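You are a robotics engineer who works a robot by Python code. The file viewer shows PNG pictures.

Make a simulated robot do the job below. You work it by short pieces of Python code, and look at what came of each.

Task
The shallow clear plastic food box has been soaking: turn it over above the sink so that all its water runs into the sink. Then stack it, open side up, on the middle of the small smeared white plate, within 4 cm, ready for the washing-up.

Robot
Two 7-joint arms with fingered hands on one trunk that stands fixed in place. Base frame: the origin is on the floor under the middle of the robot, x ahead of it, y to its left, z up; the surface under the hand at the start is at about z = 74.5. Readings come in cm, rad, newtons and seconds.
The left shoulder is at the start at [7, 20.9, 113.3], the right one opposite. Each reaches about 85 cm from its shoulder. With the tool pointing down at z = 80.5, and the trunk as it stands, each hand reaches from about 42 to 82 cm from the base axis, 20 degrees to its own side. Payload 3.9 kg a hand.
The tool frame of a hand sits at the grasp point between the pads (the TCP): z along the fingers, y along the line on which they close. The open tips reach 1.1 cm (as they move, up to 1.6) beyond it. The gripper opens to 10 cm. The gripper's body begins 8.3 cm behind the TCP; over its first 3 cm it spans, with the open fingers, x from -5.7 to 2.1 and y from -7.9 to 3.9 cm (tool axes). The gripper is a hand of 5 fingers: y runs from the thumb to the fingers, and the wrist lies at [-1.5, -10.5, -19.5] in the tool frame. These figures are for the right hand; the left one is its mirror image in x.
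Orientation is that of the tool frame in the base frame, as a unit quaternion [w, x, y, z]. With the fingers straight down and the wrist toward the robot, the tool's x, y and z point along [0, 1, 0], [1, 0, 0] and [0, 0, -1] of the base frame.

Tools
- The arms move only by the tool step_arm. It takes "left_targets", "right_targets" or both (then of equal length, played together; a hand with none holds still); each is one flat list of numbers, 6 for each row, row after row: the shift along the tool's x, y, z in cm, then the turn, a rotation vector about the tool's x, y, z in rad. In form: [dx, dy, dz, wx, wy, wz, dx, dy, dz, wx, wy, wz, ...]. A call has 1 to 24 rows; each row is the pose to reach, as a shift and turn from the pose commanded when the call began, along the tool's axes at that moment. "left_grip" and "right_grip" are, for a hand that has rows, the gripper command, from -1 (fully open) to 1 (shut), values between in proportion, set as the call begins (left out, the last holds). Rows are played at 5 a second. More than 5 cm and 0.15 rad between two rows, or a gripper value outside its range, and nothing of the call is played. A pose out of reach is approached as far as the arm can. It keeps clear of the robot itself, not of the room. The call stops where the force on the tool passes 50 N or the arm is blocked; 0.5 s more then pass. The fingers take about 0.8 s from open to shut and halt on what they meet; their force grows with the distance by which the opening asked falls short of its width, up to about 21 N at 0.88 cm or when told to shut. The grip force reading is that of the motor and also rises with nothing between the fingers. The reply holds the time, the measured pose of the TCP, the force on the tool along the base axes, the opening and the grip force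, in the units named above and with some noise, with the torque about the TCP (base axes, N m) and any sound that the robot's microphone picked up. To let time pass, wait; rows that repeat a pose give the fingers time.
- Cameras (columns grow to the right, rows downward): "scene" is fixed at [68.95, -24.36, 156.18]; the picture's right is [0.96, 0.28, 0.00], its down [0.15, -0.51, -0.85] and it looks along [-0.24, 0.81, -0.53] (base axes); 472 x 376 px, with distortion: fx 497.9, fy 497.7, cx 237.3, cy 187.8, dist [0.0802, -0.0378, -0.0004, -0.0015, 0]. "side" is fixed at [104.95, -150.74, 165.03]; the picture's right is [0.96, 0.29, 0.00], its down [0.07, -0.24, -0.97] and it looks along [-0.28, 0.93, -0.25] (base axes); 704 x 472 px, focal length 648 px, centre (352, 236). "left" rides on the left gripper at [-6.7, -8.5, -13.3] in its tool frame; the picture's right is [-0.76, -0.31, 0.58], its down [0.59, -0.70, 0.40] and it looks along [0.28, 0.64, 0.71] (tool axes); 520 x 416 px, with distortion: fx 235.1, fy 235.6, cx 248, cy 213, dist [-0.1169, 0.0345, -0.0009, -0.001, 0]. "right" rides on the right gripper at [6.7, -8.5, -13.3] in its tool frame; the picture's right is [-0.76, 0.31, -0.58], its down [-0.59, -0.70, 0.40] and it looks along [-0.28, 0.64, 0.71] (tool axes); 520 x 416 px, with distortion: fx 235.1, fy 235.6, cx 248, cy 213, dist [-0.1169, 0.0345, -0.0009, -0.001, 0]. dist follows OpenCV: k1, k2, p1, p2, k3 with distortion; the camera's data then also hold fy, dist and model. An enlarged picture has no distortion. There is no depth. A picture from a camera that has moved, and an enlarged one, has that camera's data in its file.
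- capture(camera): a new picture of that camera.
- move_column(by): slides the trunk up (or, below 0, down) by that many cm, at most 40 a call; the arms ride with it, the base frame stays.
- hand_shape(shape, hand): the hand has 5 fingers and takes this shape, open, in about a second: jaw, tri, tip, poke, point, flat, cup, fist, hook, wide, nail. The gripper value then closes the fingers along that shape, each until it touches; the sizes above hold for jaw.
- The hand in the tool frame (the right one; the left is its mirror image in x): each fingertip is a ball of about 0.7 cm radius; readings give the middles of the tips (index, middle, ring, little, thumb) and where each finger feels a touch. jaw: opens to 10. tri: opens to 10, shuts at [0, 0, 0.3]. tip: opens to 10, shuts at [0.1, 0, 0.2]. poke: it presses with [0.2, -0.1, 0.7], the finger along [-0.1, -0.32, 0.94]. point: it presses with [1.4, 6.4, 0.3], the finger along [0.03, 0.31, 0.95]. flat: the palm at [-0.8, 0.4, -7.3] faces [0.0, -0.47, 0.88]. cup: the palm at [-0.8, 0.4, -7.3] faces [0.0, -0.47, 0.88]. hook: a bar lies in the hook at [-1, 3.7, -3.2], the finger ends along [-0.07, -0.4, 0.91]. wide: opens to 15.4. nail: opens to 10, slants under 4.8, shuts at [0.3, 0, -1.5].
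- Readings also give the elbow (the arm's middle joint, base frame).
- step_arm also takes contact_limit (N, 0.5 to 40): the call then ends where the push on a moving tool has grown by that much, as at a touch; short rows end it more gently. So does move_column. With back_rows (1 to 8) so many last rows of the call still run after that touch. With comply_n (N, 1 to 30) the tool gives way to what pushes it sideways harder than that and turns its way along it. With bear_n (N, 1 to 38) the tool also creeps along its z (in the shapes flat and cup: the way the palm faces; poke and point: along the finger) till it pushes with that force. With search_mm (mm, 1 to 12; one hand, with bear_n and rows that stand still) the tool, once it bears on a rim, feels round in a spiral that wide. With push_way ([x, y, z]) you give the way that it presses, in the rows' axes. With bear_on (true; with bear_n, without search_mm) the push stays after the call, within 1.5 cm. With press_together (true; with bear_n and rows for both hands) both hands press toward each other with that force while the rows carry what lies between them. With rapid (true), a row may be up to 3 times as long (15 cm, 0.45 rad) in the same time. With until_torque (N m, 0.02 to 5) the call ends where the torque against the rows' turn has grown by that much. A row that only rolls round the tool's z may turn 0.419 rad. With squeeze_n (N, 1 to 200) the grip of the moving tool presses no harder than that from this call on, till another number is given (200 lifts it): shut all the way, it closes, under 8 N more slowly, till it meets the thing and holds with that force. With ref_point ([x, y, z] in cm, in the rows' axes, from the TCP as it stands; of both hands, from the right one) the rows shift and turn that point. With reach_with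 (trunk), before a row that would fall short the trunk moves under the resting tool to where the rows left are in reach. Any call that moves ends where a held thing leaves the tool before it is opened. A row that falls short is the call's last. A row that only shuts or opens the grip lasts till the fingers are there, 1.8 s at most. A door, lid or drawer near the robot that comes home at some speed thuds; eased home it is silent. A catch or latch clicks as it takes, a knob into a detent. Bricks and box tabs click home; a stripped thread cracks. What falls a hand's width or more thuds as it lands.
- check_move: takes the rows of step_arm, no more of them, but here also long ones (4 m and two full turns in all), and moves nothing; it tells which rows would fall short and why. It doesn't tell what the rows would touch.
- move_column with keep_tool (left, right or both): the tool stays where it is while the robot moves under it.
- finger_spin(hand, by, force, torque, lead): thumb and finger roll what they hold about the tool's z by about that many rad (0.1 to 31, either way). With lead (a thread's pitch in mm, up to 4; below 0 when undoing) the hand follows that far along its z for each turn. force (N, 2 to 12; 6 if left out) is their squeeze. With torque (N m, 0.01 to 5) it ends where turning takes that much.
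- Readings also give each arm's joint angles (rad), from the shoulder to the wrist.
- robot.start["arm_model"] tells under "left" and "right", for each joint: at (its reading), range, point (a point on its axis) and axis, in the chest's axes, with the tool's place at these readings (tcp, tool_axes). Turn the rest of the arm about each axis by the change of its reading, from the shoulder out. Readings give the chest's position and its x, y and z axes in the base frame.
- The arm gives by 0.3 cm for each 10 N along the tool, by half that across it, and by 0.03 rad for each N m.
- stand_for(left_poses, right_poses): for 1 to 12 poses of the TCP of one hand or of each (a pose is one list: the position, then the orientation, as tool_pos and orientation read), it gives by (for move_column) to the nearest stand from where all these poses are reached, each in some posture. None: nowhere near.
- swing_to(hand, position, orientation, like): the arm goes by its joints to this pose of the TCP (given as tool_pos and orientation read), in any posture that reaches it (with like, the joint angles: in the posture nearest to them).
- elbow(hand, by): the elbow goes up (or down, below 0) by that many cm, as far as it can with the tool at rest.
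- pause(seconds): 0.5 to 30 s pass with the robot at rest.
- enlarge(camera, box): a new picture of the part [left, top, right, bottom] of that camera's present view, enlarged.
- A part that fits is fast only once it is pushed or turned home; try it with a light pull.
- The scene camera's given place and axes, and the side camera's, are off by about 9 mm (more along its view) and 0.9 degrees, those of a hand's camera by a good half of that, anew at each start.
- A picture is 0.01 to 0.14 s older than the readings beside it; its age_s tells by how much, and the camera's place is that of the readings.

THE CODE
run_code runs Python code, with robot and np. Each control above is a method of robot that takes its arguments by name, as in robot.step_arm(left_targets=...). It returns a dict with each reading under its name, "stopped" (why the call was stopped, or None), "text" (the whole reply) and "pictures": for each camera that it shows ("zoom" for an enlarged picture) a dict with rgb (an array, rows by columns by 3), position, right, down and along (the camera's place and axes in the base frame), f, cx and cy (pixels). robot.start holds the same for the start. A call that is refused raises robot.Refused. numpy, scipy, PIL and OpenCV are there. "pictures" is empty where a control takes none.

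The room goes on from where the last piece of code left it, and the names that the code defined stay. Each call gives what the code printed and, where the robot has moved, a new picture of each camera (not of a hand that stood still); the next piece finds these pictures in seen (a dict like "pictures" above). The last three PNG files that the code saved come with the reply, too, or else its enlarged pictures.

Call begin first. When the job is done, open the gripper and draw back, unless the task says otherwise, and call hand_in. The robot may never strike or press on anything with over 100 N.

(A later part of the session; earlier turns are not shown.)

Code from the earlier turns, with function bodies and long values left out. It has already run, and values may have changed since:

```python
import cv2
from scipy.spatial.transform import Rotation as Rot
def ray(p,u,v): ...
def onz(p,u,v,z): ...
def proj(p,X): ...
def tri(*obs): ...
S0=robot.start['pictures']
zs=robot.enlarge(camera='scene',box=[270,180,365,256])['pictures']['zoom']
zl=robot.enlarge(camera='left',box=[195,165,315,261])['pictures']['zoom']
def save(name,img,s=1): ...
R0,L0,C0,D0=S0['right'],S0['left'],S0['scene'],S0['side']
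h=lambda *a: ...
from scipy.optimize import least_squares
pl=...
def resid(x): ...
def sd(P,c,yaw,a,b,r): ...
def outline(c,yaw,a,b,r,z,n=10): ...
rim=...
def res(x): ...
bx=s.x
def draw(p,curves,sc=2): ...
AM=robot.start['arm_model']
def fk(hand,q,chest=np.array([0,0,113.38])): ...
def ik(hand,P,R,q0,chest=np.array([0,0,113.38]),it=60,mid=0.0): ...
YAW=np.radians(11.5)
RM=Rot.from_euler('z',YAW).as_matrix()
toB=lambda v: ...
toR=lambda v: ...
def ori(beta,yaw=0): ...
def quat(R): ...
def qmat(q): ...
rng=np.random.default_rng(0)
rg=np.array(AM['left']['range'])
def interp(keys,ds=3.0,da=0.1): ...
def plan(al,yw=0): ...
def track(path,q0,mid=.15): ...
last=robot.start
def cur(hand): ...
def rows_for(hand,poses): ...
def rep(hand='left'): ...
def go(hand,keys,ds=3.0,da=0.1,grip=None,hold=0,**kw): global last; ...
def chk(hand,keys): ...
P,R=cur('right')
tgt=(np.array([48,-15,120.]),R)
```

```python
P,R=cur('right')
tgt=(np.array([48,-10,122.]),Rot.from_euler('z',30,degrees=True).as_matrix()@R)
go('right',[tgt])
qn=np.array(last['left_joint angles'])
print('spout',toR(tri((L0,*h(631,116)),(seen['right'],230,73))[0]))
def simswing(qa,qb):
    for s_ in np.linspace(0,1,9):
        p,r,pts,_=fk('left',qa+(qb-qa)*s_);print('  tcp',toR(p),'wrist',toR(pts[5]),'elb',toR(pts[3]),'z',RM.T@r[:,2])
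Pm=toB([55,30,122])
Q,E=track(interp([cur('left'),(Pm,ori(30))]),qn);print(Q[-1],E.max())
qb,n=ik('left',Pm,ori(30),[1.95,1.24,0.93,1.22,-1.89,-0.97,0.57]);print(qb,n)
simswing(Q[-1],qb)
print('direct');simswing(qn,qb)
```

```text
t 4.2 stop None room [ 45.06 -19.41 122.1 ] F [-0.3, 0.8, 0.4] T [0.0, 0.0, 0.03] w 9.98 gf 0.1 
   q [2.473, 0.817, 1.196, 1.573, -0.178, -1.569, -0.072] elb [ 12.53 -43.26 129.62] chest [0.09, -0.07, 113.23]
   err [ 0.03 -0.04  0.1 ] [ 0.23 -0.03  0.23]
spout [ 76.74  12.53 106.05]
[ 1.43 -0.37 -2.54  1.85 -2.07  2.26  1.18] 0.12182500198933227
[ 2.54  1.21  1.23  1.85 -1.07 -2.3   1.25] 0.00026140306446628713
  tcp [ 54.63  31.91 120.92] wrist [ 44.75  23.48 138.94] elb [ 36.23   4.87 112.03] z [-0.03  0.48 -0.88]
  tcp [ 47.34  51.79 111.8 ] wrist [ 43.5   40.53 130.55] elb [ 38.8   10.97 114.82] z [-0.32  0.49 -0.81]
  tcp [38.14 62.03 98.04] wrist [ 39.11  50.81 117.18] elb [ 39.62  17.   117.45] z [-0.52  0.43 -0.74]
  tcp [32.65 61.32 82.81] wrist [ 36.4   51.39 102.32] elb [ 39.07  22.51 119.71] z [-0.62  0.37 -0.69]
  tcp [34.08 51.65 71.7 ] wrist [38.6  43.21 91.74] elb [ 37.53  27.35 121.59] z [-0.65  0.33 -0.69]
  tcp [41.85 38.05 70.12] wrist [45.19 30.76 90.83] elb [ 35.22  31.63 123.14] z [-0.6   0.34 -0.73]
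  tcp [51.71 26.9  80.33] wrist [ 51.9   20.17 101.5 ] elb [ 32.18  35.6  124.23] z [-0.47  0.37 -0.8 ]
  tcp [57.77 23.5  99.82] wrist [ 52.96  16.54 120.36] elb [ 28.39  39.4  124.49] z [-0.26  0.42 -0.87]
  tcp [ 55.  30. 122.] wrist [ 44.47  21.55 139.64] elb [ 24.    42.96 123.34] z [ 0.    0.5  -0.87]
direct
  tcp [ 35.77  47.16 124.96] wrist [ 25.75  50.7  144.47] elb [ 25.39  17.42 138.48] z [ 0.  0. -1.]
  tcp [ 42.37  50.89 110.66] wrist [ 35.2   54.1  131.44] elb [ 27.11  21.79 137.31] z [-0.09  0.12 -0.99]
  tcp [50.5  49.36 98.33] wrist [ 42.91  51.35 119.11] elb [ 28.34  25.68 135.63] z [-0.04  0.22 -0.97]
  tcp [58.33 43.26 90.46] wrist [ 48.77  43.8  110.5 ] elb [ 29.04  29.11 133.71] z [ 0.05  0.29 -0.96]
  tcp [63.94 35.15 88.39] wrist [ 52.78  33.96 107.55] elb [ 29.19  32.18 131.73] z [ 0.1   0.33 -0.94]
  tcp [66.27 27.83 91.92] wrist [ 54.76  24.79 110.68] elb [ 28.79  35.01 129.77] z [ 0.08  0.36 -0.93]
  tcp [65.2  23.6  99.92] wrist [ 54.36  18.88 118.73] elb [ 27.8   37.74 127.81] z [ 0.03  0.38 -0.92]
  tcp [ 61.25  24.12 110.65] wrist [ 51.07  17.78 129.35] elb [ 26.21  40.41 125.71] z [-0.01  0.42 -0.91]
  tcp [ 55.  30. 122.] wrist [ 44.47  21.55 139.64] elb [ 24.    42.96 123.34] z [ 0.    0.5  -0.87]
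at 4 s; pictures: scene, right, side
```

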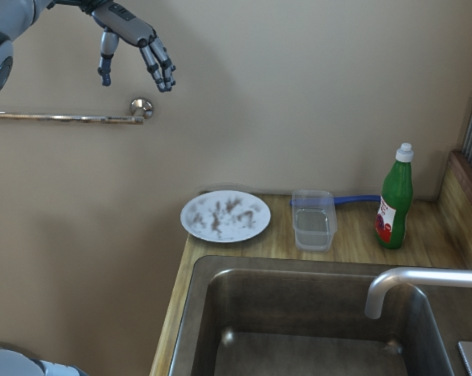

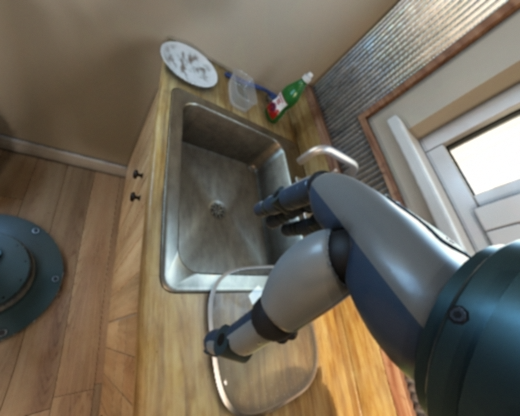

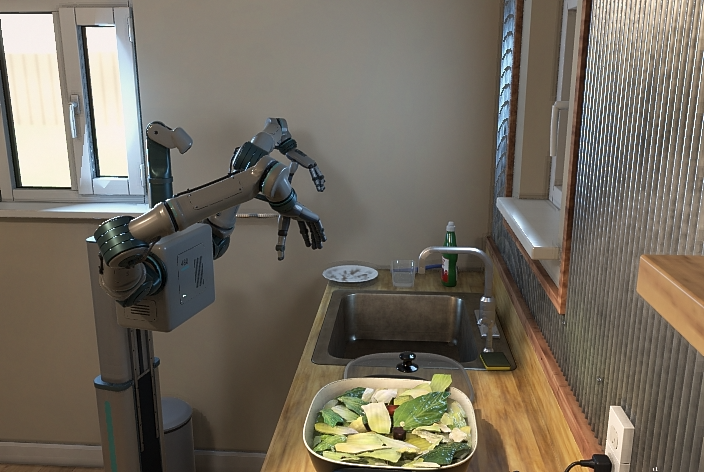

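```python
Pg=toB([64,33,112])
qg,n=ik('left',Pg,ori(30),[2.0,1.24,0.93,1.22,-1.89,-0.97,0.57]);print(qg,n)
def pen(q):
    p,r,pts,_=fk('left',q)
    c=0
    for X,rad in [(p,7),(pts[5],7),(pts[3],7),(p+r@[-6.7,-8.5,-13.3],3)]:
        X=toR(X)
        c+=max(0,X[1]+rad-55)**2+max(0,110-X[2]+(rad-7))**2+max(0,X[0]+rad-82)**2+max(0,12-X[1]+rad-7)**2
    c+=max(0,32-toR(p)[0])**2
    return c
from scipy.optimize import minimize
def cost(x):
    W=np.r_[[qn],x.reshape(-1,7),[qg]]
    c=(np.diff(W,axis=0)**2).sum()
    for a,b in zip(W[:-1],W[1:]):
        for s_ in (.33,.66,1):c+=.05*pen(a+(b-a)*s_)
    return c
x0=np.array([qn+(qg-qn)*s_ for s_ in (.25,.5,.75)]).ravel()
o=minimize(cost,x0,method='L-BFGS-B',bounds=list(zip(rg[:,0]+.1,rg[:,1]-.1))*3,options={'maxiter':30})
W=np.r_[[qn],o.x.reshape(-1,7),[qg]];print(o.fun);print(W)
for a,b in zip(W[:-1],W[1:]):
    print('seg')
    for s_ in (.25,.5,.75,1):
        p,r,pts,_=fk('left',a+(b-a)*s_);print('  tcp',toR(p),'wrist',toR(pts[5]),'elb',toR(pts[3]),'z',RM.T@r[:,2])
```

```text
[ 2.35  1.2   1.09  1.7  -1.46 -1.81  0.99] 1.3374034919858908e-05
7.5253754265279085
[[ 2.6  -0.06 -1.82  1.66 -2.79  2.25  0.64]
 [ 2.65 -0.16 -0.98  1.58 -2.45  1.25  0.73]
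 [ 2.76  0.26 -0.22  1.61 -2.11  0.24  0.82]
 [ 2.61  0.72  0.47  1.67 -1.79 -0.78  0.91]
 [ 2.35  1.2   1.09  1.7  -1.46 -1.81  0.99]]
seg
  tcp [ 41.11  46.84 121.68] wrist [ 32.72  49.57 142.06] elb [ 25.47  16.74 138.37] z [-0.03  0.14 -0.99]
  tcp [ 47.35  45.38 119.  ] wrist [ 39.39  46.75 139.69] elb [ 25.53  15.93 138.25] z [ 0.01  0.29 -0.96]
  tcp [ 54.13  42.32 116.99] wrist [ 45.41  42.36 137.42] elb [ 25.53  15.01 138.12] z [ 0.11  0.4  -0.91]
  tcp [ 60.86  37.43 115.69] wrist [ 50.46  36.58 135.3 ] elb [ 25.45  13.97 137.98] z [ 0.25  0.48 -0.84]
seg
  tcp [ 64.94  35.3  112.24] wrist [ 52.89  35.32 130.9 ] elb [ 25.67  16.64 138.25] z [ 0.34  0.45 -0.82]
  tcp [ 68.65  31.95 110.3 ] wrist [ 54.76  32.83 127.61] elb [ 25.71  19.26 138.34] z [ 0.44  0.42 -0.8 ]
  tcp [ 71.74  27.89 110.1 ] wrist [ 56.04  29.46 125.73] elb [ 25.57  21.83 138.27] z [ 0.52  0.38 -0.76]
  tcp [ 73.98  23.66 111.69] wrist [ 56.64  25.63 125.43] elb [ 25.28  24.34 138.03] z [ 0.59  0.35 -0.73]
seg
  tcp [ 75.01  21.01 110.17] wrist [ 57.19  22.45 123.35] elb [ 26.41  26.79 136.67] z [ 0.58  0.36 -0.73]
  tcp [ 75.26  19.03 109.73] wrist [ 57.18  19.59 122.62] elb [ 27.26  29.2  135.11] z [ 0.56  0.37 -0.74]
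  tcp [ 74.84  17.97 110.26] wrist [ 56.76  17.4  123.15] elb [ 27.81  31.56 133.4 ] z [ 0.53  0.39 -0.76]
  tcp [ 73.8   18.   111.57] wrist [ 56.03  16.15 124.76] elb [ 28.03  33.86 131.56] z [ 0.47  0.4  -0.78]
seg
  tcp [ 72.25  20.33 111.2 ] wrist [ 55.67  16.68 125.53] elb [ 28.3   36.22 129.07] z [ 0.37  0.44 -0.82]
  tcp [ 70.11  23.66 111.19] wrist [ 55.19  18.28 126.74] elb [ 28.05  38.46 126.5 ] z [ 0.26  0.46 -0.85]
  tcp [ 67.38  27.92 111.47] wrist [ 54.51  20.94 128.18] elb [ 27.3   40.57 123.93] z [ 0.13  0.48 -0.87]
  tcp [ 64.  33. 112.] wrist [ 53.47  24.55 129.64] elb [ 26.01  42.5  121.42] z [ 0.    0.5  -0.87]
at 4 s; pictures: none, as the robot has not moved
```

```python
Pg=toB([66,38,122])
qg,n=ik('left',Pg,ori(45),[2.2,1.24,0.93,1.22,-1.89,-0.97,0.57]);print(qg,n)
def pen(q):
    p,r,pts,_=fk('left',q)
    c=0
    for X,rad,zm in [(p,7,127),(pts[5],7,125),(pts[3],7,110),(p+r@[-6.7,-8.5,-13.3],3,120)]:
        X=toR(X)
        c+=max(0,X[1]+rad-55)**2+max(0,zm-X[2])**2+max(0,X[0]+rad-80)**2+max(0,18-X[1])**2
    c+=max(0,32-toR(p)[0])**2
    return c
x0=np.array([qn+(qg-qn)*s_ for s_ in (.25,.5,.75)]).ravel()
o=minimize(cost,x0,method='L-BFGS-B',bounds=list(zip(rg[:,0]+.1,rg[:,1]-.1))*3,options={'maxiter':60})
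W=np.r_[[qn],o.x.reshape(-1,7),[qg]];print(o.fun);print(W)
for a,b in zip(W[:-1],W[1:]):
    print('seg')
    for s_ in (.25,.5,.75,1):
        p,r,pts,_=fk('left',a+(b-a)*s_);print('  tcp',toR(p),'wrist',toR(pts[5]),'elb',toR(pts[3]),'z',RM.T@r[:,2])
```

```text
[ 2.48  1.04  1.02  1.46 -1.5  -1.87  0.74] 0.00035897572599421346
9.216932296472027
[[ 2.6  -0.06 -1.82  1.66 -2.79  2.25  0.64]
 [ 2.83 -0.07 -1.07  1.12 -2.41  1.26  0.67]
 [ 2.87  0.26 -0.51  0.98 -2.16  0.05  0.67]
 [ 2.87  0.59  0.26  1.1  -1.88 -0.98  0.69]
 [ 2.48  1.04  1.02  1.46 -1.5  -1.87  0.74]]
seg
  tcp [ 41.88  48.48 125.87] wrist [ 32.14  49.84 145.79] elb [ 24.41  17.62 139.02] z [ 0.04  0.23 -0.97]
  tcp [ 49.39  48.17 128.9 ] wrist [ 37.81  47.17 147.83] elb [ 23.4   17.72 139.53] z [ 0.2   0.42 -0.88]
  tcp [ 57.13  45.49 134.43] wrist [ 42.2   42.94 150.67] elb [ 22.34  17.73 140.01] z [ 0.43  0.54 -0.72]
  tcp [ 63.47  40.28 142.52] wrist [ 44.81  37.57 154.25] elb [ 21.22  17.65 140.45] z [ 0.65  0.58 -0.49]
seg
  tcp [ 67.59  42.08 144.  ] wrist [ 47.44  37.99 152.42] elb [ 21.67  19.74 140.31] z [ 0.7   0.63 -0.33]
  tcp [ 70.56  43.72 146.32] wrist [ 49.58  38.09 150.97] elb [ 22.04  21.79 140.02] z [ 0.71  0.69 -0.17]
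  tcp [ 72.07  45.6  149.1 ] wrist [ 51.21  38.01 149.98] elb [ 22.33  23.79 139.62] z [ 0.66  0.75 -0.04]
  tcp [ 71.97  48.   151.83] wrist [ 52.34  37.89 149.46] elb [ 22.53  25.73 139.11] z [0.56 0.83 0.05]
seg
  tcp [ 73.24  47.45 150.12] wrist [ 54.37  36.06 147.35] elb [ 22.92  27.41 138.43] z [0.52 0.86 0.01]
  tcp [ 73.48  46.75 148.56] wrist [ 55.55  33.85 146.22] elb [ 23.17  29.04 137.7 ] z [ 0.46  0.88 -0.07]
  tcp [ 72.72  45.96 147.25] wrist [ 55.81  31.59 146.13] elb [ 23.29  30.65 136.92] z [ 0.4   0.9  -0.17]
  tcp [ 71.01  45.16 146.28] wrist [ 55.16  29.62 147.02] elb [ 23.27  32.24 136.08] z [ 0.34  0.9  -0.28]
seg
  tcp [ 72.27  42.68 137.33] wrist [ 57.    27.48 142.73] elb [ 25.1   34.15 133.7 ] z [ 0.27  0.85 -0.46]
  tcp [ 71.47  40.28 130.21] wrist [ 57.46  25.86 139.65] elb [ 26.37  36.05 131.11] z [ 0.18  0.79 -0.58]
  tcp [ 69.19  38.57 125.13] wrist [ 56.87  25.07 137.75] elb [ 27.03  37.95 128.4 ] z [ 0.09  0.74 -0.67]
  tcp [ 66.  38. 122.] wrist [ 55.47  25.27 136.85] elb [ 27.06  39.81 125.67] z [ 0.    0.71 -0.71]
at 4 s; pictures: none, as the robot has not moved
```

```python
for q in W[1:]:
    p,r,_,_=fk('left',q,np.array(last['chest position']))
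    try:
        last=robot.swing_to(hand='left',position=[float(x) for x in p],orientation=[float(x) for x in quat(r)],like=[float(x) for x in q])
    except robot.Refused as e:
        print('refused',e);break
    rep('left')
    if last['stopped'] or np.abs(np.array(last['left_joint angles'])-q).max()>.5: print(last['text']);break
```

```text
t 6.0 stop None room [ 63.49  40.36 142.39] F [-0.6, 0.7, -0.7] T [0.0, -0.02, -0.01] w 9.98 gf 0.1 
   q [2.798, -0.084, -1.119, 1.119, -2.36, 1.286, 0.651] elb [ 21.87  17.07 139.99] chest [0.08, -0.06, 113.18]
t 8.1 stop None room [ 71.99  47.92 151.66] F [-0.1, 0.5, -0.6] T [-0.03, 0.0, 0.0] w 9.98 gf 0.2 
   q [2.868, 0.258, -0.506, 0.988, -2.065, 0.042, 0.581] elb [ 22.54  25.51 138.86] chest [-0.09, -0.02, 113.34]
t 10.0 stop None room [ 70.84  45.13 146.37] F [-0.2, 0.1, 0.4] T [0.01, -0.02, 0.0] w 9.98 gf 0.1 
   q [2.883, 0.541, 0.183, 1.1, -1.84, -0.932, 0.702] elb [ 22.87  31.46 136.8 ] chest [-0.08, -0.03, 113.29]
t 11.9 stop None room [ 65.86  37.83 121.98] F [-0.1, 0.0, -0.5] T [0.01, 0.02, 0.02] w 9.98 gf 0.1 
   q [2.48, 1.045, 1.021, 1.471, -1.508, -1.866, 0.747] elb [ 26.99  39.76 125.32] chest [-0.08, -0.02, 113.34]
at 12 s; pictures: scene, left, side
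```

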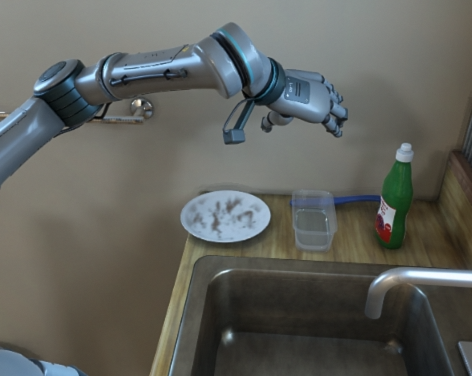

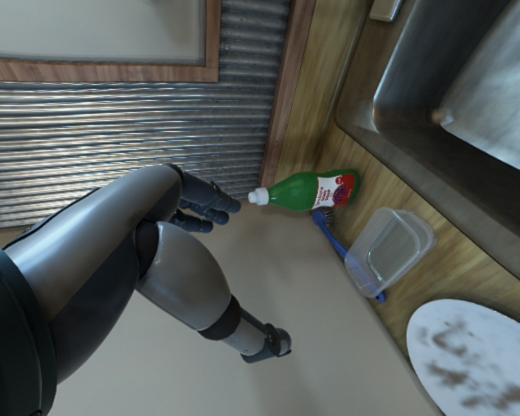

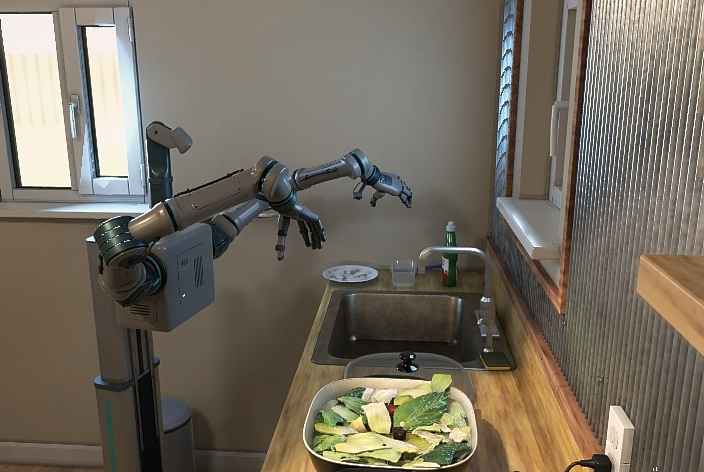

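```python
go('left',[(toB([68,44,108]),ori(15))])
last=robot.hand_shape(shape='wide',hand='left');print(last['left_grip_width'],last['left_fingertips'])
tg=(toB([68,44,108]),ori(15))
for g in (-0.6,-0.08):
    go('left',[tg],grip=g,hold=4);print(last['left_fingertips'])
P,R=cur('left')
for cam,m in (('scene',55),('side',35)):
    u,v=proj(S0[cam],P+[-2,0,4])[0]
    robot.enlarge(camera=cam,box=[int(u-m*1.25),int(v-m),int(u+m*1.25),int(v+m)])
```

```text
t 13.7 stop None room [ 67.94  44.32 107.85] F [0.5, 0.6, -0.4] T [0.04, 0.04, -0.01] w 9.98 gf 0.2 
   q [2.32, 1.297, 1.028, 1.323, -1.374, -1.424, 0.532] elb [ 24.89  43.88 119.25] chest [-0.1, -0.03, 113.3]
   err [-0.12  0.31 -0.15] [ 0.3   0.49 -0.06]
15.19 [[-0.59, 8.17, -1.98], [1.14, 8.18, -1.41], [2.82, 8.38, -1.91], [4.52, 7.22, -3.9], [-0.08, -8.52, -1.34]]
t 15.9 stop None room [ 67.89  43.76 107.79] F [-0.3, -0.1, -0.1] T [-0.02, -0.01, 0.01] w 12.19 gf 0.0 
   q [2.323, 1.3, 1.03, 1.335, -1.379, -1.419, 0.545] elb [ 24.67  44.17 119.28] chest [-0.09, -0.01, 113.3]
   err [-0.06 -0.25 -0.21] [ 0.06 -0.36 -0.01]
[[-0.66, 6.68, -0.67], [1.1, 6.89, -0.35], [2.77, 6.91, -0.73], [4.39, 6.45, -2.9], [0.01, -7.05, -0.32]]
t 17.4 stop None room [ 67.91  44.12 108.12] F [0.3, -0.1, 0.2] T [0.0, 0.02, 0.0] w 8.82 gf 0.1 
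   q [2.321, 1.288, 1.03, 1.312, -1.361, -1.428, 0.534] elb [ 24.96  43.61 119.13] chest [-0.09, -0.01, 113.3]
   err [-0.11  0.1   0.12] [-0.24  0.18 -0.02]
[[-0.62, 4.63, 0.25], [1.21, 5.04, 0.36], [2.71, 5.02, 0.13], [4.27, 4.74, -1.69], [0.03, -5.0, 0.29]]
at 17 s; pictures: scene, left, side, 022_zoom.png, 023_zoom.png
```

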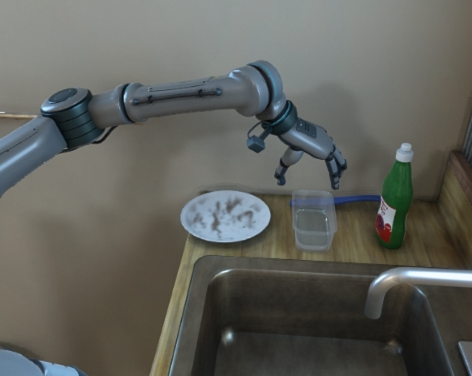

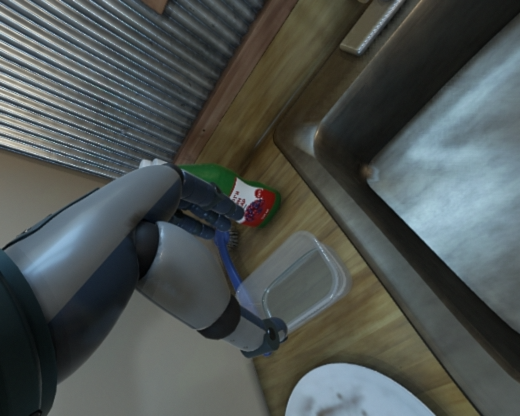

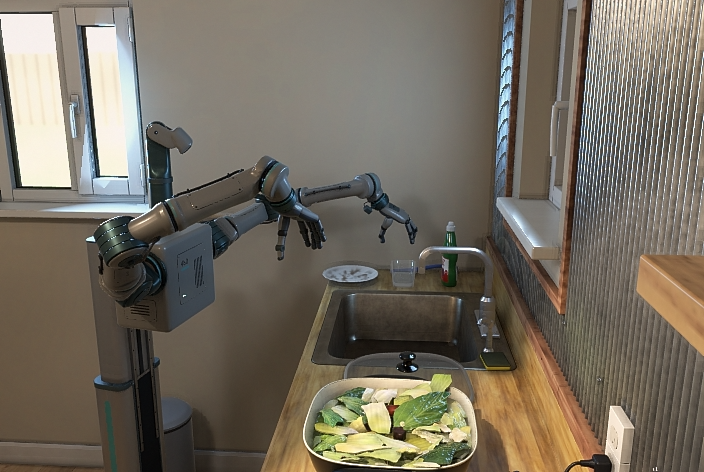

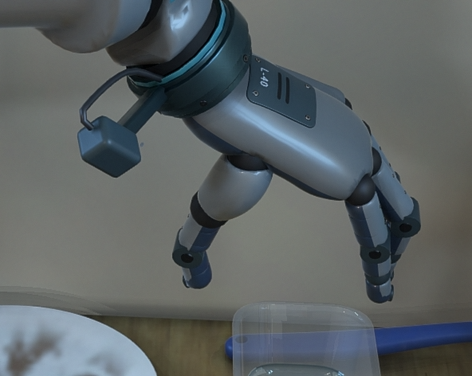

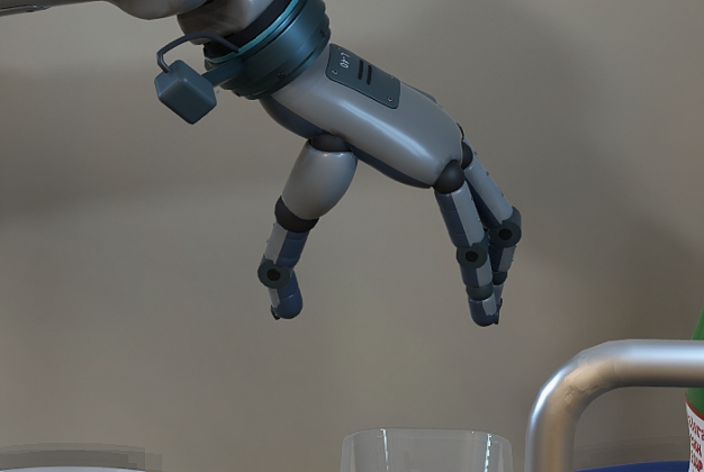

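```python
AL=12
go('left',[(toB([71.2,50,101]),ori(AL))],grip=-0.65,hold=2,ds=2)
print(last['left_fingertips'])
K=lambda x,y,z,th,yaw=0:(toB([x,y,z]),ori(AL-th,yaw))
chk('left',[K(71.2,51.3,92.4,0),K(71.2,51.3,100,0),K(63,20,100,0),K(63,20,97,40),K(63,20,98,85),K(63,20,104,120),K(63,22,113,150),K(63,24,121,180)])
pl_=robot.capture(camera='left')['pictures']['left']
uv=proj(pl_,np.r_[outline(bx[:2],*bx[2:7]),outline(bx[:2],bx[2],bx[3]-1,bx[4]-1.1,bx[5]-.3,89.5)])
c=(uv.min(0)+uv.max(0))/2;m=max((uv.max(0)-uv.min(0))/[1.25,1])/2+8
zl2=robot.enlarge(camera='left',box=[int(c[0]-1.25*m),int(c[1]-m),int(c[0]+1.25*m),int(min(416,c[1]+m))])['pictures']['zoom']
save('a.png',draw(zl2,[(outline(bx[:2],*bx[2:7]),(255,0,0)),(outline(bx[:2],bx[2],bx[3]-1,bx[4]-1.1,bx[5]-.3,89.5),(0,255,0))]))
save('b.png',robot.enlarge(camera='side',box=[360,225,450,295])['pictures']['zoom']['rgb'])
```

```text
t 19.0 stop None room [ 71.16  49.9  101.08] F [0.2, 0.5, 0.2] T [0.01, 0.03, 0.0] w 12.7 gf 0.0 
   q [2.119, 1.216, 0.99, 1.009, -1.244, -1.127, 0.227] elb [ 27.36  42.32 118.31] chest [-0.12, -0.03, 113.3]
   err [-0.02 -0.11  0.08] [0.23 0.12 0.02]
[[-0.59, 6.88, -0.82], [1.07, 7.14, -0.46], [2.81, 7.05, -0.77], [4.39, 6.62, -2.94], [0.04, -7.2, -0.46]]
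every row is in reach
left fingertips at the last pose, as now bent (base frame): [[63.8, 38.4, 120.5], [64.4, 36.8, 120.5], [64.7, 35.2, 119.8], [64.4, 34.0, 117.3], [50.2, 34.9, 120.8]]
at 19 s; pictures: scene, left, side, a.png, b.png
```

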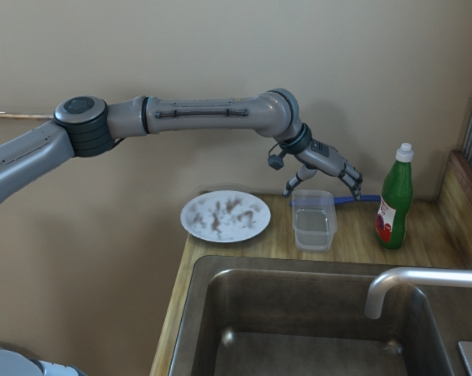

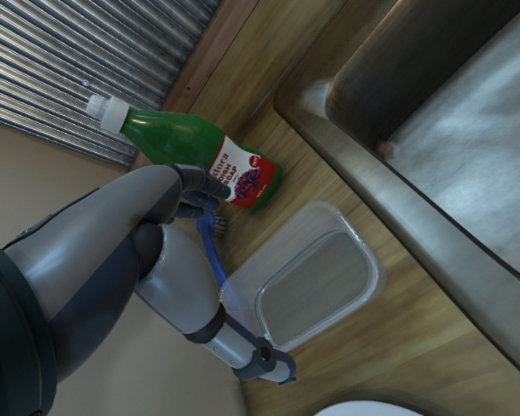

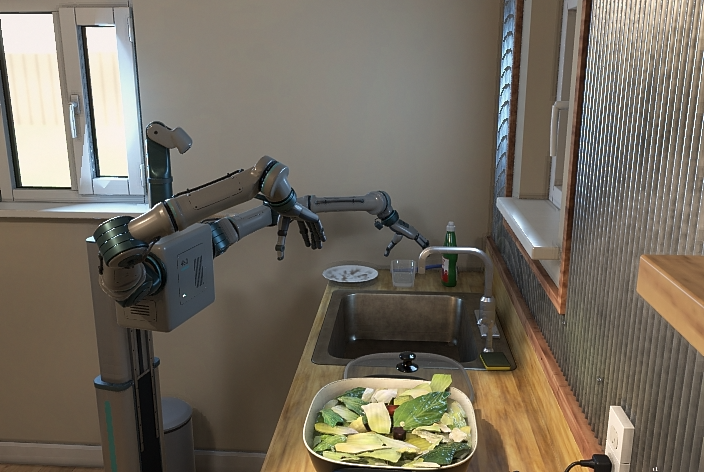

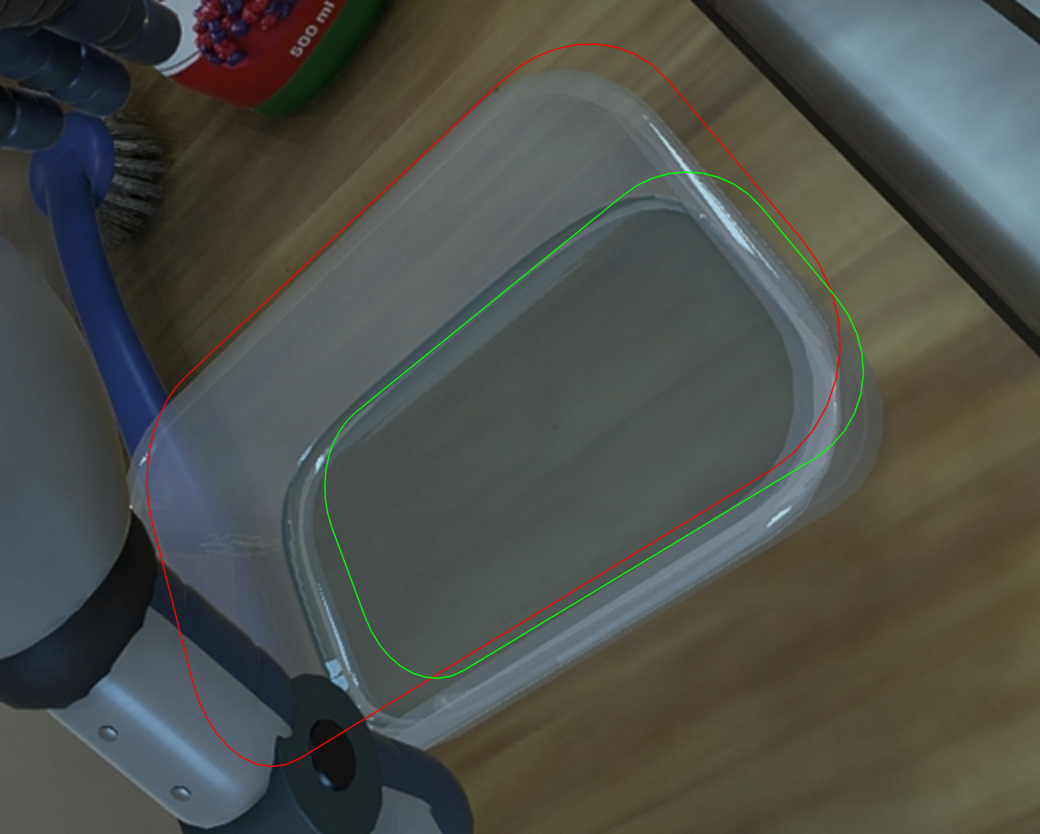

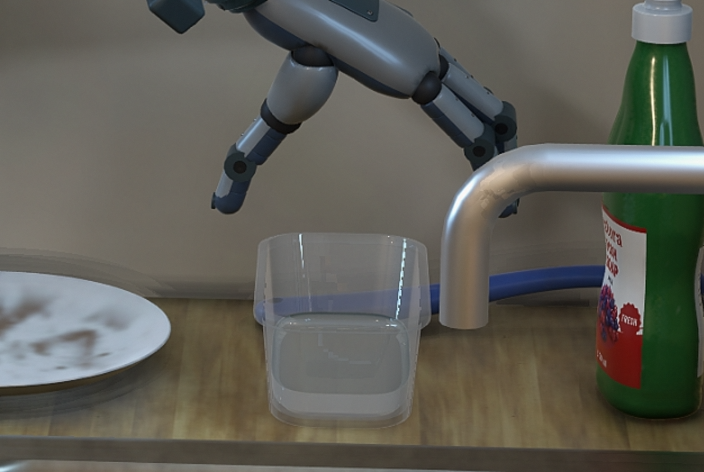

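```python
h2=lambda *a:[x/2-0.25 for x in a]
rim2=[(zl2,[h2(*q) for q in [(128,495),(150,430),(200,370),(300,270),(400,180),(500,92),(560,70),(620,83),(680,140),(760,235),(840,330),(875,385),(880,440),(850,495),(760,553),(600,648),(450,738)]])]
def res2(x,sets): return [sd(onz(p,*q,x[6]),x[:2],x[2],x[3],x[4],x[5]) for p,pts in sets for q in pts]
for nm,sets in (('L+L',rim2+[rim[2]]),('all',rim2+rim)):
    s=least_squares(lambda x:res2(x,sets),bx,loss='soft_l1',f_scale=.2);print(nm,toR([*s.x[:2],s.x[6]]),s.x[3:6],np.degrees(s.x[2]),np.round(s.fun,1))
for z in (94.5,95,95.5,96):
    s=least_squares(lambda x:res2(np.r_[x,z],rim2),bx[:6],loss='soft_l1',f_scale=.2);print(z,toR([*s.x[:2],z]),s.x[3:6],np.degrees(s.x[2]),np.abs(s.fun).max())
P,R=cur('left');tips=P+np.array(last['left_fingertips'])@R.T
def marks(p,pts,curves=[],sc=2):
    im=draw(p,curves,sc)
    for X in pts:
        u,v=(proj(p,X)[0]+.5)*sc-.5
        r=0.7*p['f']/((X-p['position'])@p['along'])*sc
        cv2.circle(im,(int(u),int(v)),int(r),(255,255,0),1,cv2.LINE_AA)
    return im
cv=[(outline(bx[:2],*bx[2:7]),(255,0,0))]
zd=robot.enlarge(camera='side',box=[375,235,445,295])['pictures']['zoom']
zc=robot.enlarge(camera='scene',box=[270,160,390,256])['pictures']['zoom']
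save('a.png',marks(zd,tips,cv));save('b.png',marks(zc,tips,cv));save('c.png',marks(pl_,tips,cv))
```

```text
L+L [70.03 51.58 96.28] [4.6  8.02 2.28] 11.587299377568469 [ 0.2 -0.   0.1  0.2  0.2  0.1 -0.1 -0.2 -0.1 -0.   0.   0.2  0.2  0.1
 -0.1 -0.1 -0.  -0.1  0.3 -0.  -0.1 -0.1  0.1 -0.1 -0.  -0.5 -0.2]
all [71.11 51.88 95.04] [4.69 8.41 2.51] 10.23104880348786 [ 0.8  0.1 -0.3 -0.  -0.  -0.1 -0.4 -0.5 -0.4 -0.3 -0.1  0.4  0.6  0.6
  0.6  0.7  0.8 -0.1 -0.3 -0.5 -0.3  0.   0.2 -0.  -0.   0.2  0.2 -0.
  0.2  0.2  0.2  0.1 -0.1 -0.2 -0.2 -0.1 -0.1 -0.1 -0.1  0.   0.1  0.1
  0.2  0.3  0.1  0.1  0.2 -0.1 -0.3 -0.3  0.1 -0.2 -0.2 -0.3  0.2]
94.5 [70.85 52.84 94.5 ] [5.16 8.89 2.29] 12.040200519660532 0.2540689378165144
95 [70.63 52.5  95.  ] [5.01 8.65 2.23] 12.037002100451986 0.24526666500482142
95.5 [70.4  52.16 95.5 ] [4.87 8.4  2.17] 12.03385751744286 0.23661170321177072
96 [70.18 51.83 96.  ] [4.73 8.16 2.11] 12.030669912983557 0.2280834159902021
at 19 s; pictures: a.png, b.png, c.png
```

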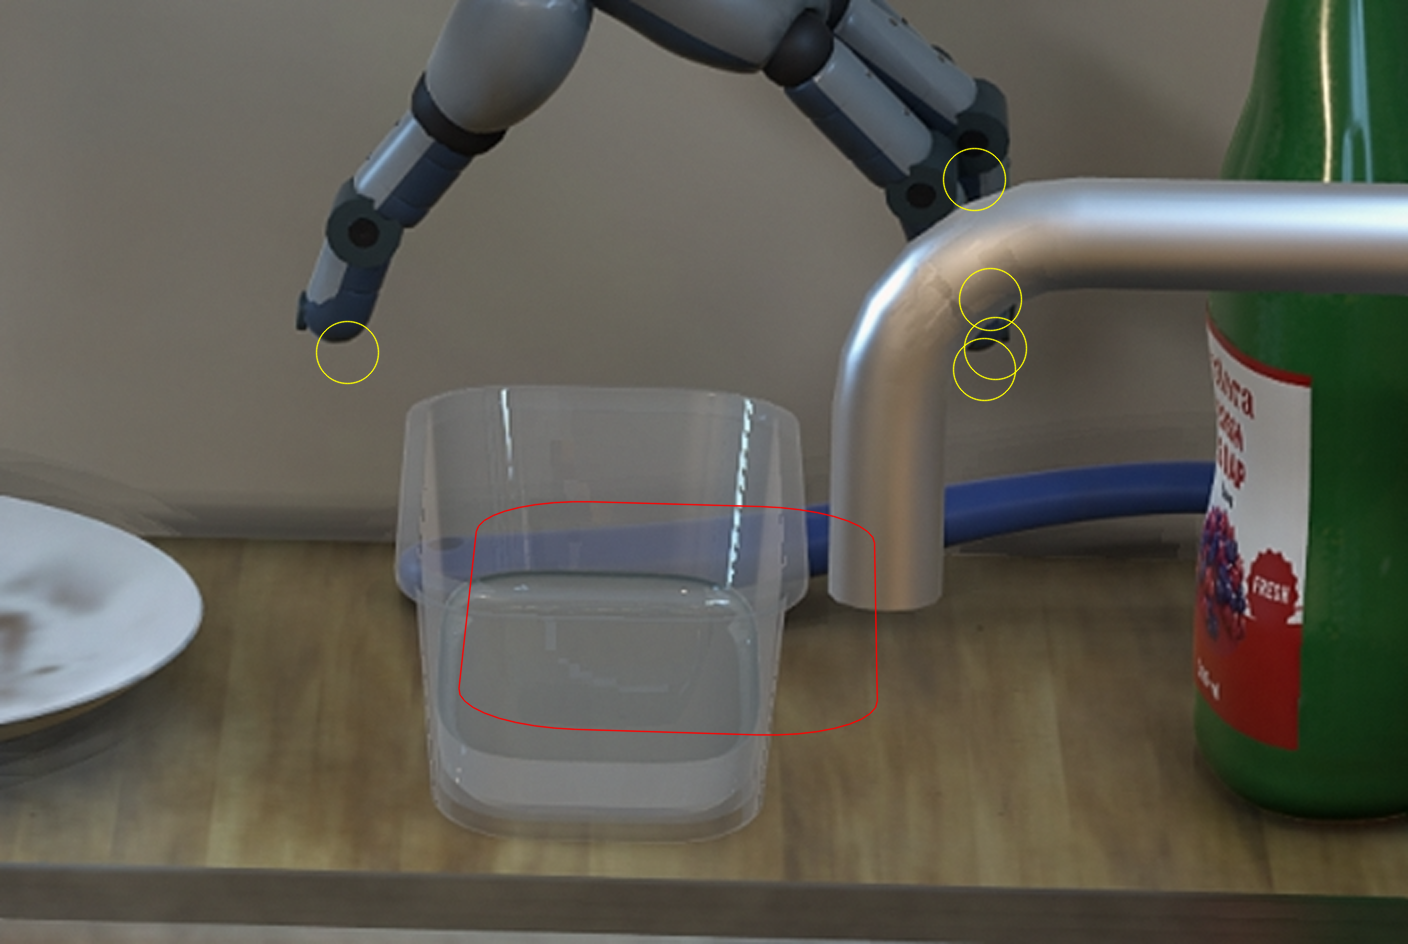

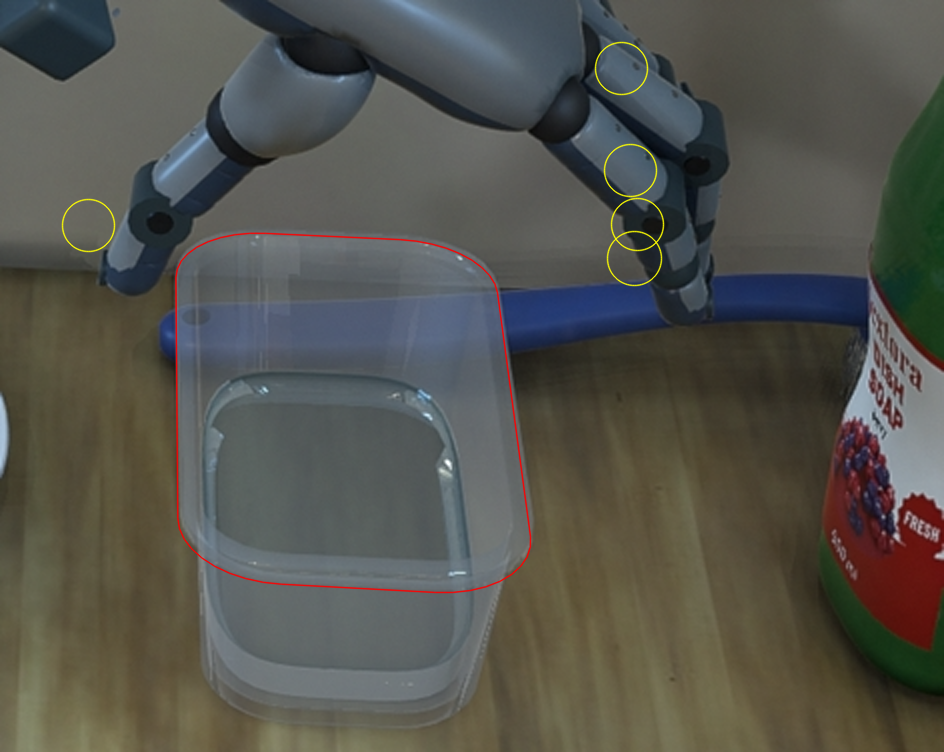

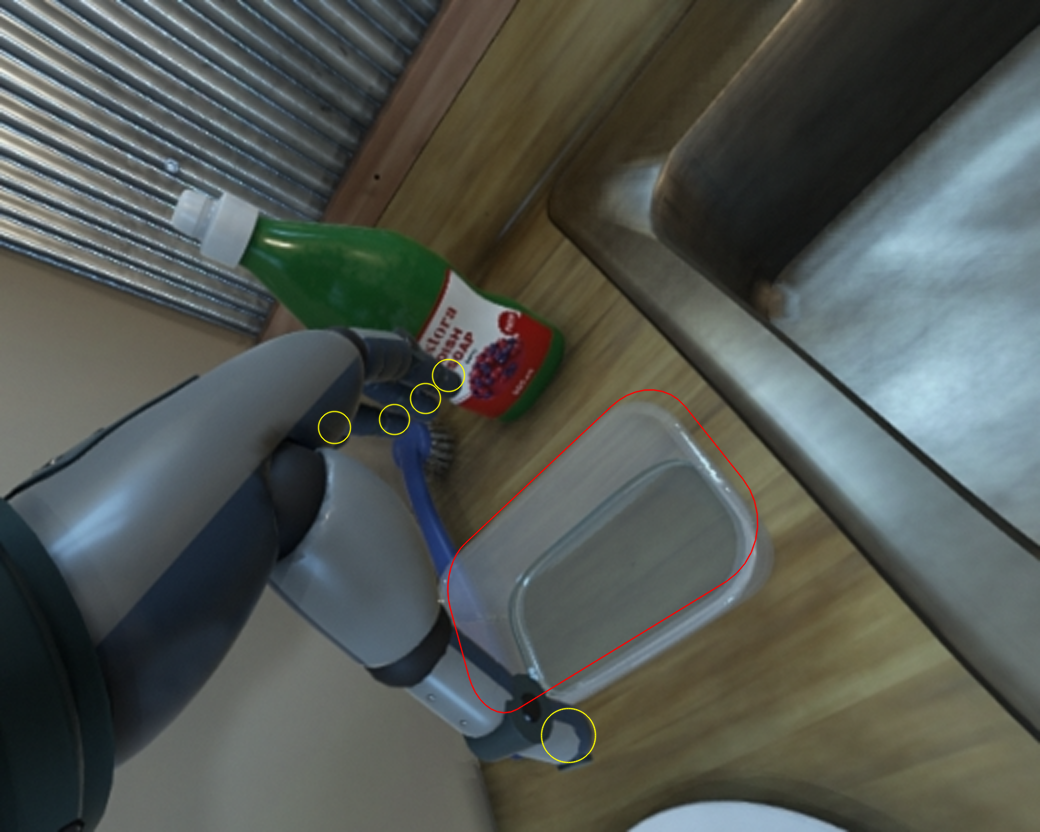

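```python
def corr_rot(p,X,uv):
    o,d=ray(p,*uv);t=(X-o)/np.linalg.norm(X-o)
    return Rot.from_rotvec(np.cross(d,t)).as_matrix()
CR={'scene':corr_rot(zc,tips[4],h2(132,268)),'side':corr_rot(zd,tips[4],h2(340,311))}
def fix(p,cam):
    q=dict(p)
    for k in ('right','down','along'):q[k]=CR[cam]@np.array(p[k])
    return q
rim3=rim2+[rim[2],(fix(zs,'scene'),rim[0][1]),(fix(zd,'side'),[h2(*q) for q in [(407,408),(450,392),(520,386),(680,390),(760,400),(797,425),(803,510),(808,585),(396,575),(400,490)]])]
s=least_squares(lambda x:res2(x,rim3),bx,loss='soft_l1',f_scale=.2);print(toR([*s.x[:2],s.x[6]]),s.x[3:6],np.degrees(s.x[2]),np.round(s.fun,1))
bx=s.x
Cf=fix(C0,'scene');Df=fix(D0,'side')
X,e=tri((fix(zs,'scene'),122,100),(zl,158,361),(fix(zd,'side'),*h2(444,543)));print('brush hole',toR(X),e)
X,e=tri((L0,*h(471,298)),(pl_,*h(549,212)));print('sink corner',toR(X),e)
X,e=tri((L0,*h(678,480)),(Cf,*h(397,517)));print('sink corner',toR(X),e)
# base of the box: near bottom edge in scene and side
for z in (89.5,90,90.5,91):
    print(z,toR(onz(fix(zs,'scene'),210,361,z)),toR(onz(fix(zd,'side'),*h2(600,842),z)))
pl2={'L':pl['L'],'C':(Cf,[(362,432),(372,405),(400,390),(450,380),(500,388),(532,408),(542,432),(525,462),(490,479),(440,485),(390,472)])}
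def resid(x):
    return [np.hypot(*(onz(p,*h(*q),x[2])[:2]-x[:2]))-x[3] for k,(p,pts) in pl2.items() for q in pts]
s=least_squares(resid,[40,62,92,10]);print('plate',toR(s.x[:3]),s.x[3],np.round(s.fun,1));plx=s.x
```

```text
[69.81 51.65 96.77] [4.52 8.36 2.43] 12.21285082502997 [-0.6 -0.2  0.1  0.2  0.1 -0.  -0.2 -0.3 -0.2 -0.2 -0.2  0.1  0.1  0.
 -0.1 -0.1 -0.1 -0.4  0.  -0.   0.2  0.2  0.4 -0.2 -0.6 -0.8 -0.5 -0.1
 -0.1 -0.1  0.1  0.4  0.6  0.3  0.1  0.1  0.2  0.2  0.1 -0.1 -0.1 -0.1
 -0.2  0.2  0.2  0.4  0.4  0.2 -0.   0.   0.  -0.1  0. ]
brush hole [65.96 61.68 92.39] [0.2, 0.3, 0.1]
sink corner [85.4  41.65 98.69] [0.44, 0.44]
sink corner [46.92 40.5  91.15] [0.23, 0.23]
89.5 [70.01 46.19 89.5 ] [69.99 49.15 89.5 ]
90 [69.95 45.56 90.  ] [70.   47.71 90.  ]
90.5 [69.9  44.93 90.5 ] [70.02 46.27 90.5 ]
91 [69.84 44.3  91.  ] [70.04 44.83 91.  ]
plate [50.68 53.57 93.21] 10.045061639678158 [-0.3 -0.2 -0.1 -0.  -0.1 -0.2 -0.3 -0.3 -0.1 -0.2 -0.2  0.4  0.2  0.3
  0.2  0.1  0.1  0.2  0.2  0.3  0.1]
at 19 s; pictures: none, as the robot has not moved
```

```python
go('left',[(toB([69.9,51.2,100]),ori(AL,0.4))],hold=1,ds=2)
go('left',[(toB([69.9,51.2,94.3]),ori(AL,0.4))],ds=1,contact_limit=3,hold=1)
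def zooms(names=('side','scene'),off=[0,0,0]):
    P,R=cur('left');out={}
    for cam,n in zip(names,'ab'):
        m={'scene':52,'side':32}[cam]
        u,v=proj(fix(S0[cam],cam),P+off)[0]
        z=robot.enlarge(camera=cam,box=[int(u-m*1.25),int(v-m),int(u+m*1.25),int(v+m)])['pictures']['zoom'];out[cam]=fix(z,cam)
        save(n+'.png',z['rgb'],1.5)
    return out
zz=zooms()
pl3=robot.capture(camera='left')['pictures']['left']
save('c.png',draw(pl3,[(outline(bx[:2],*bx[2:7]),(255,0,0))]))
```

```text
t 20.0 stop None room [ 69.95  51.23 100.09] F [0.0, -1.3, 0.0] T [-0.01, -0.02, 0.0] w 12.7 gf 0.0 
   q [2.133, 1.271, 0.981, 1.044, -1.262, -1.114, 0.218] elb [ 26.24  43.28 117.54] chest [-0.08, -0.03, 113.3]
   err [0.04 0.04 0.09] [-0.16 -0.05  0.09]
t 22.6 stop None room [69.92 51.33 94.26] F [-0.7, 0.1, 0.5] T [0.04, 0.0, 0.02] w 12.7 gf 0.1 
   q [1.986, 1.299, 1.011, 1.073, -1.319, -0.969, 0.211] elb [ 26.01  43.68 115.94] chest [-0.03, 0.11, 113.37]
   err [-0.01  0.13 -0.04] [-0.16 -0.05  0.09]
at 23 s; pictures: scene, left, side, a.png, b.png, c.png
```

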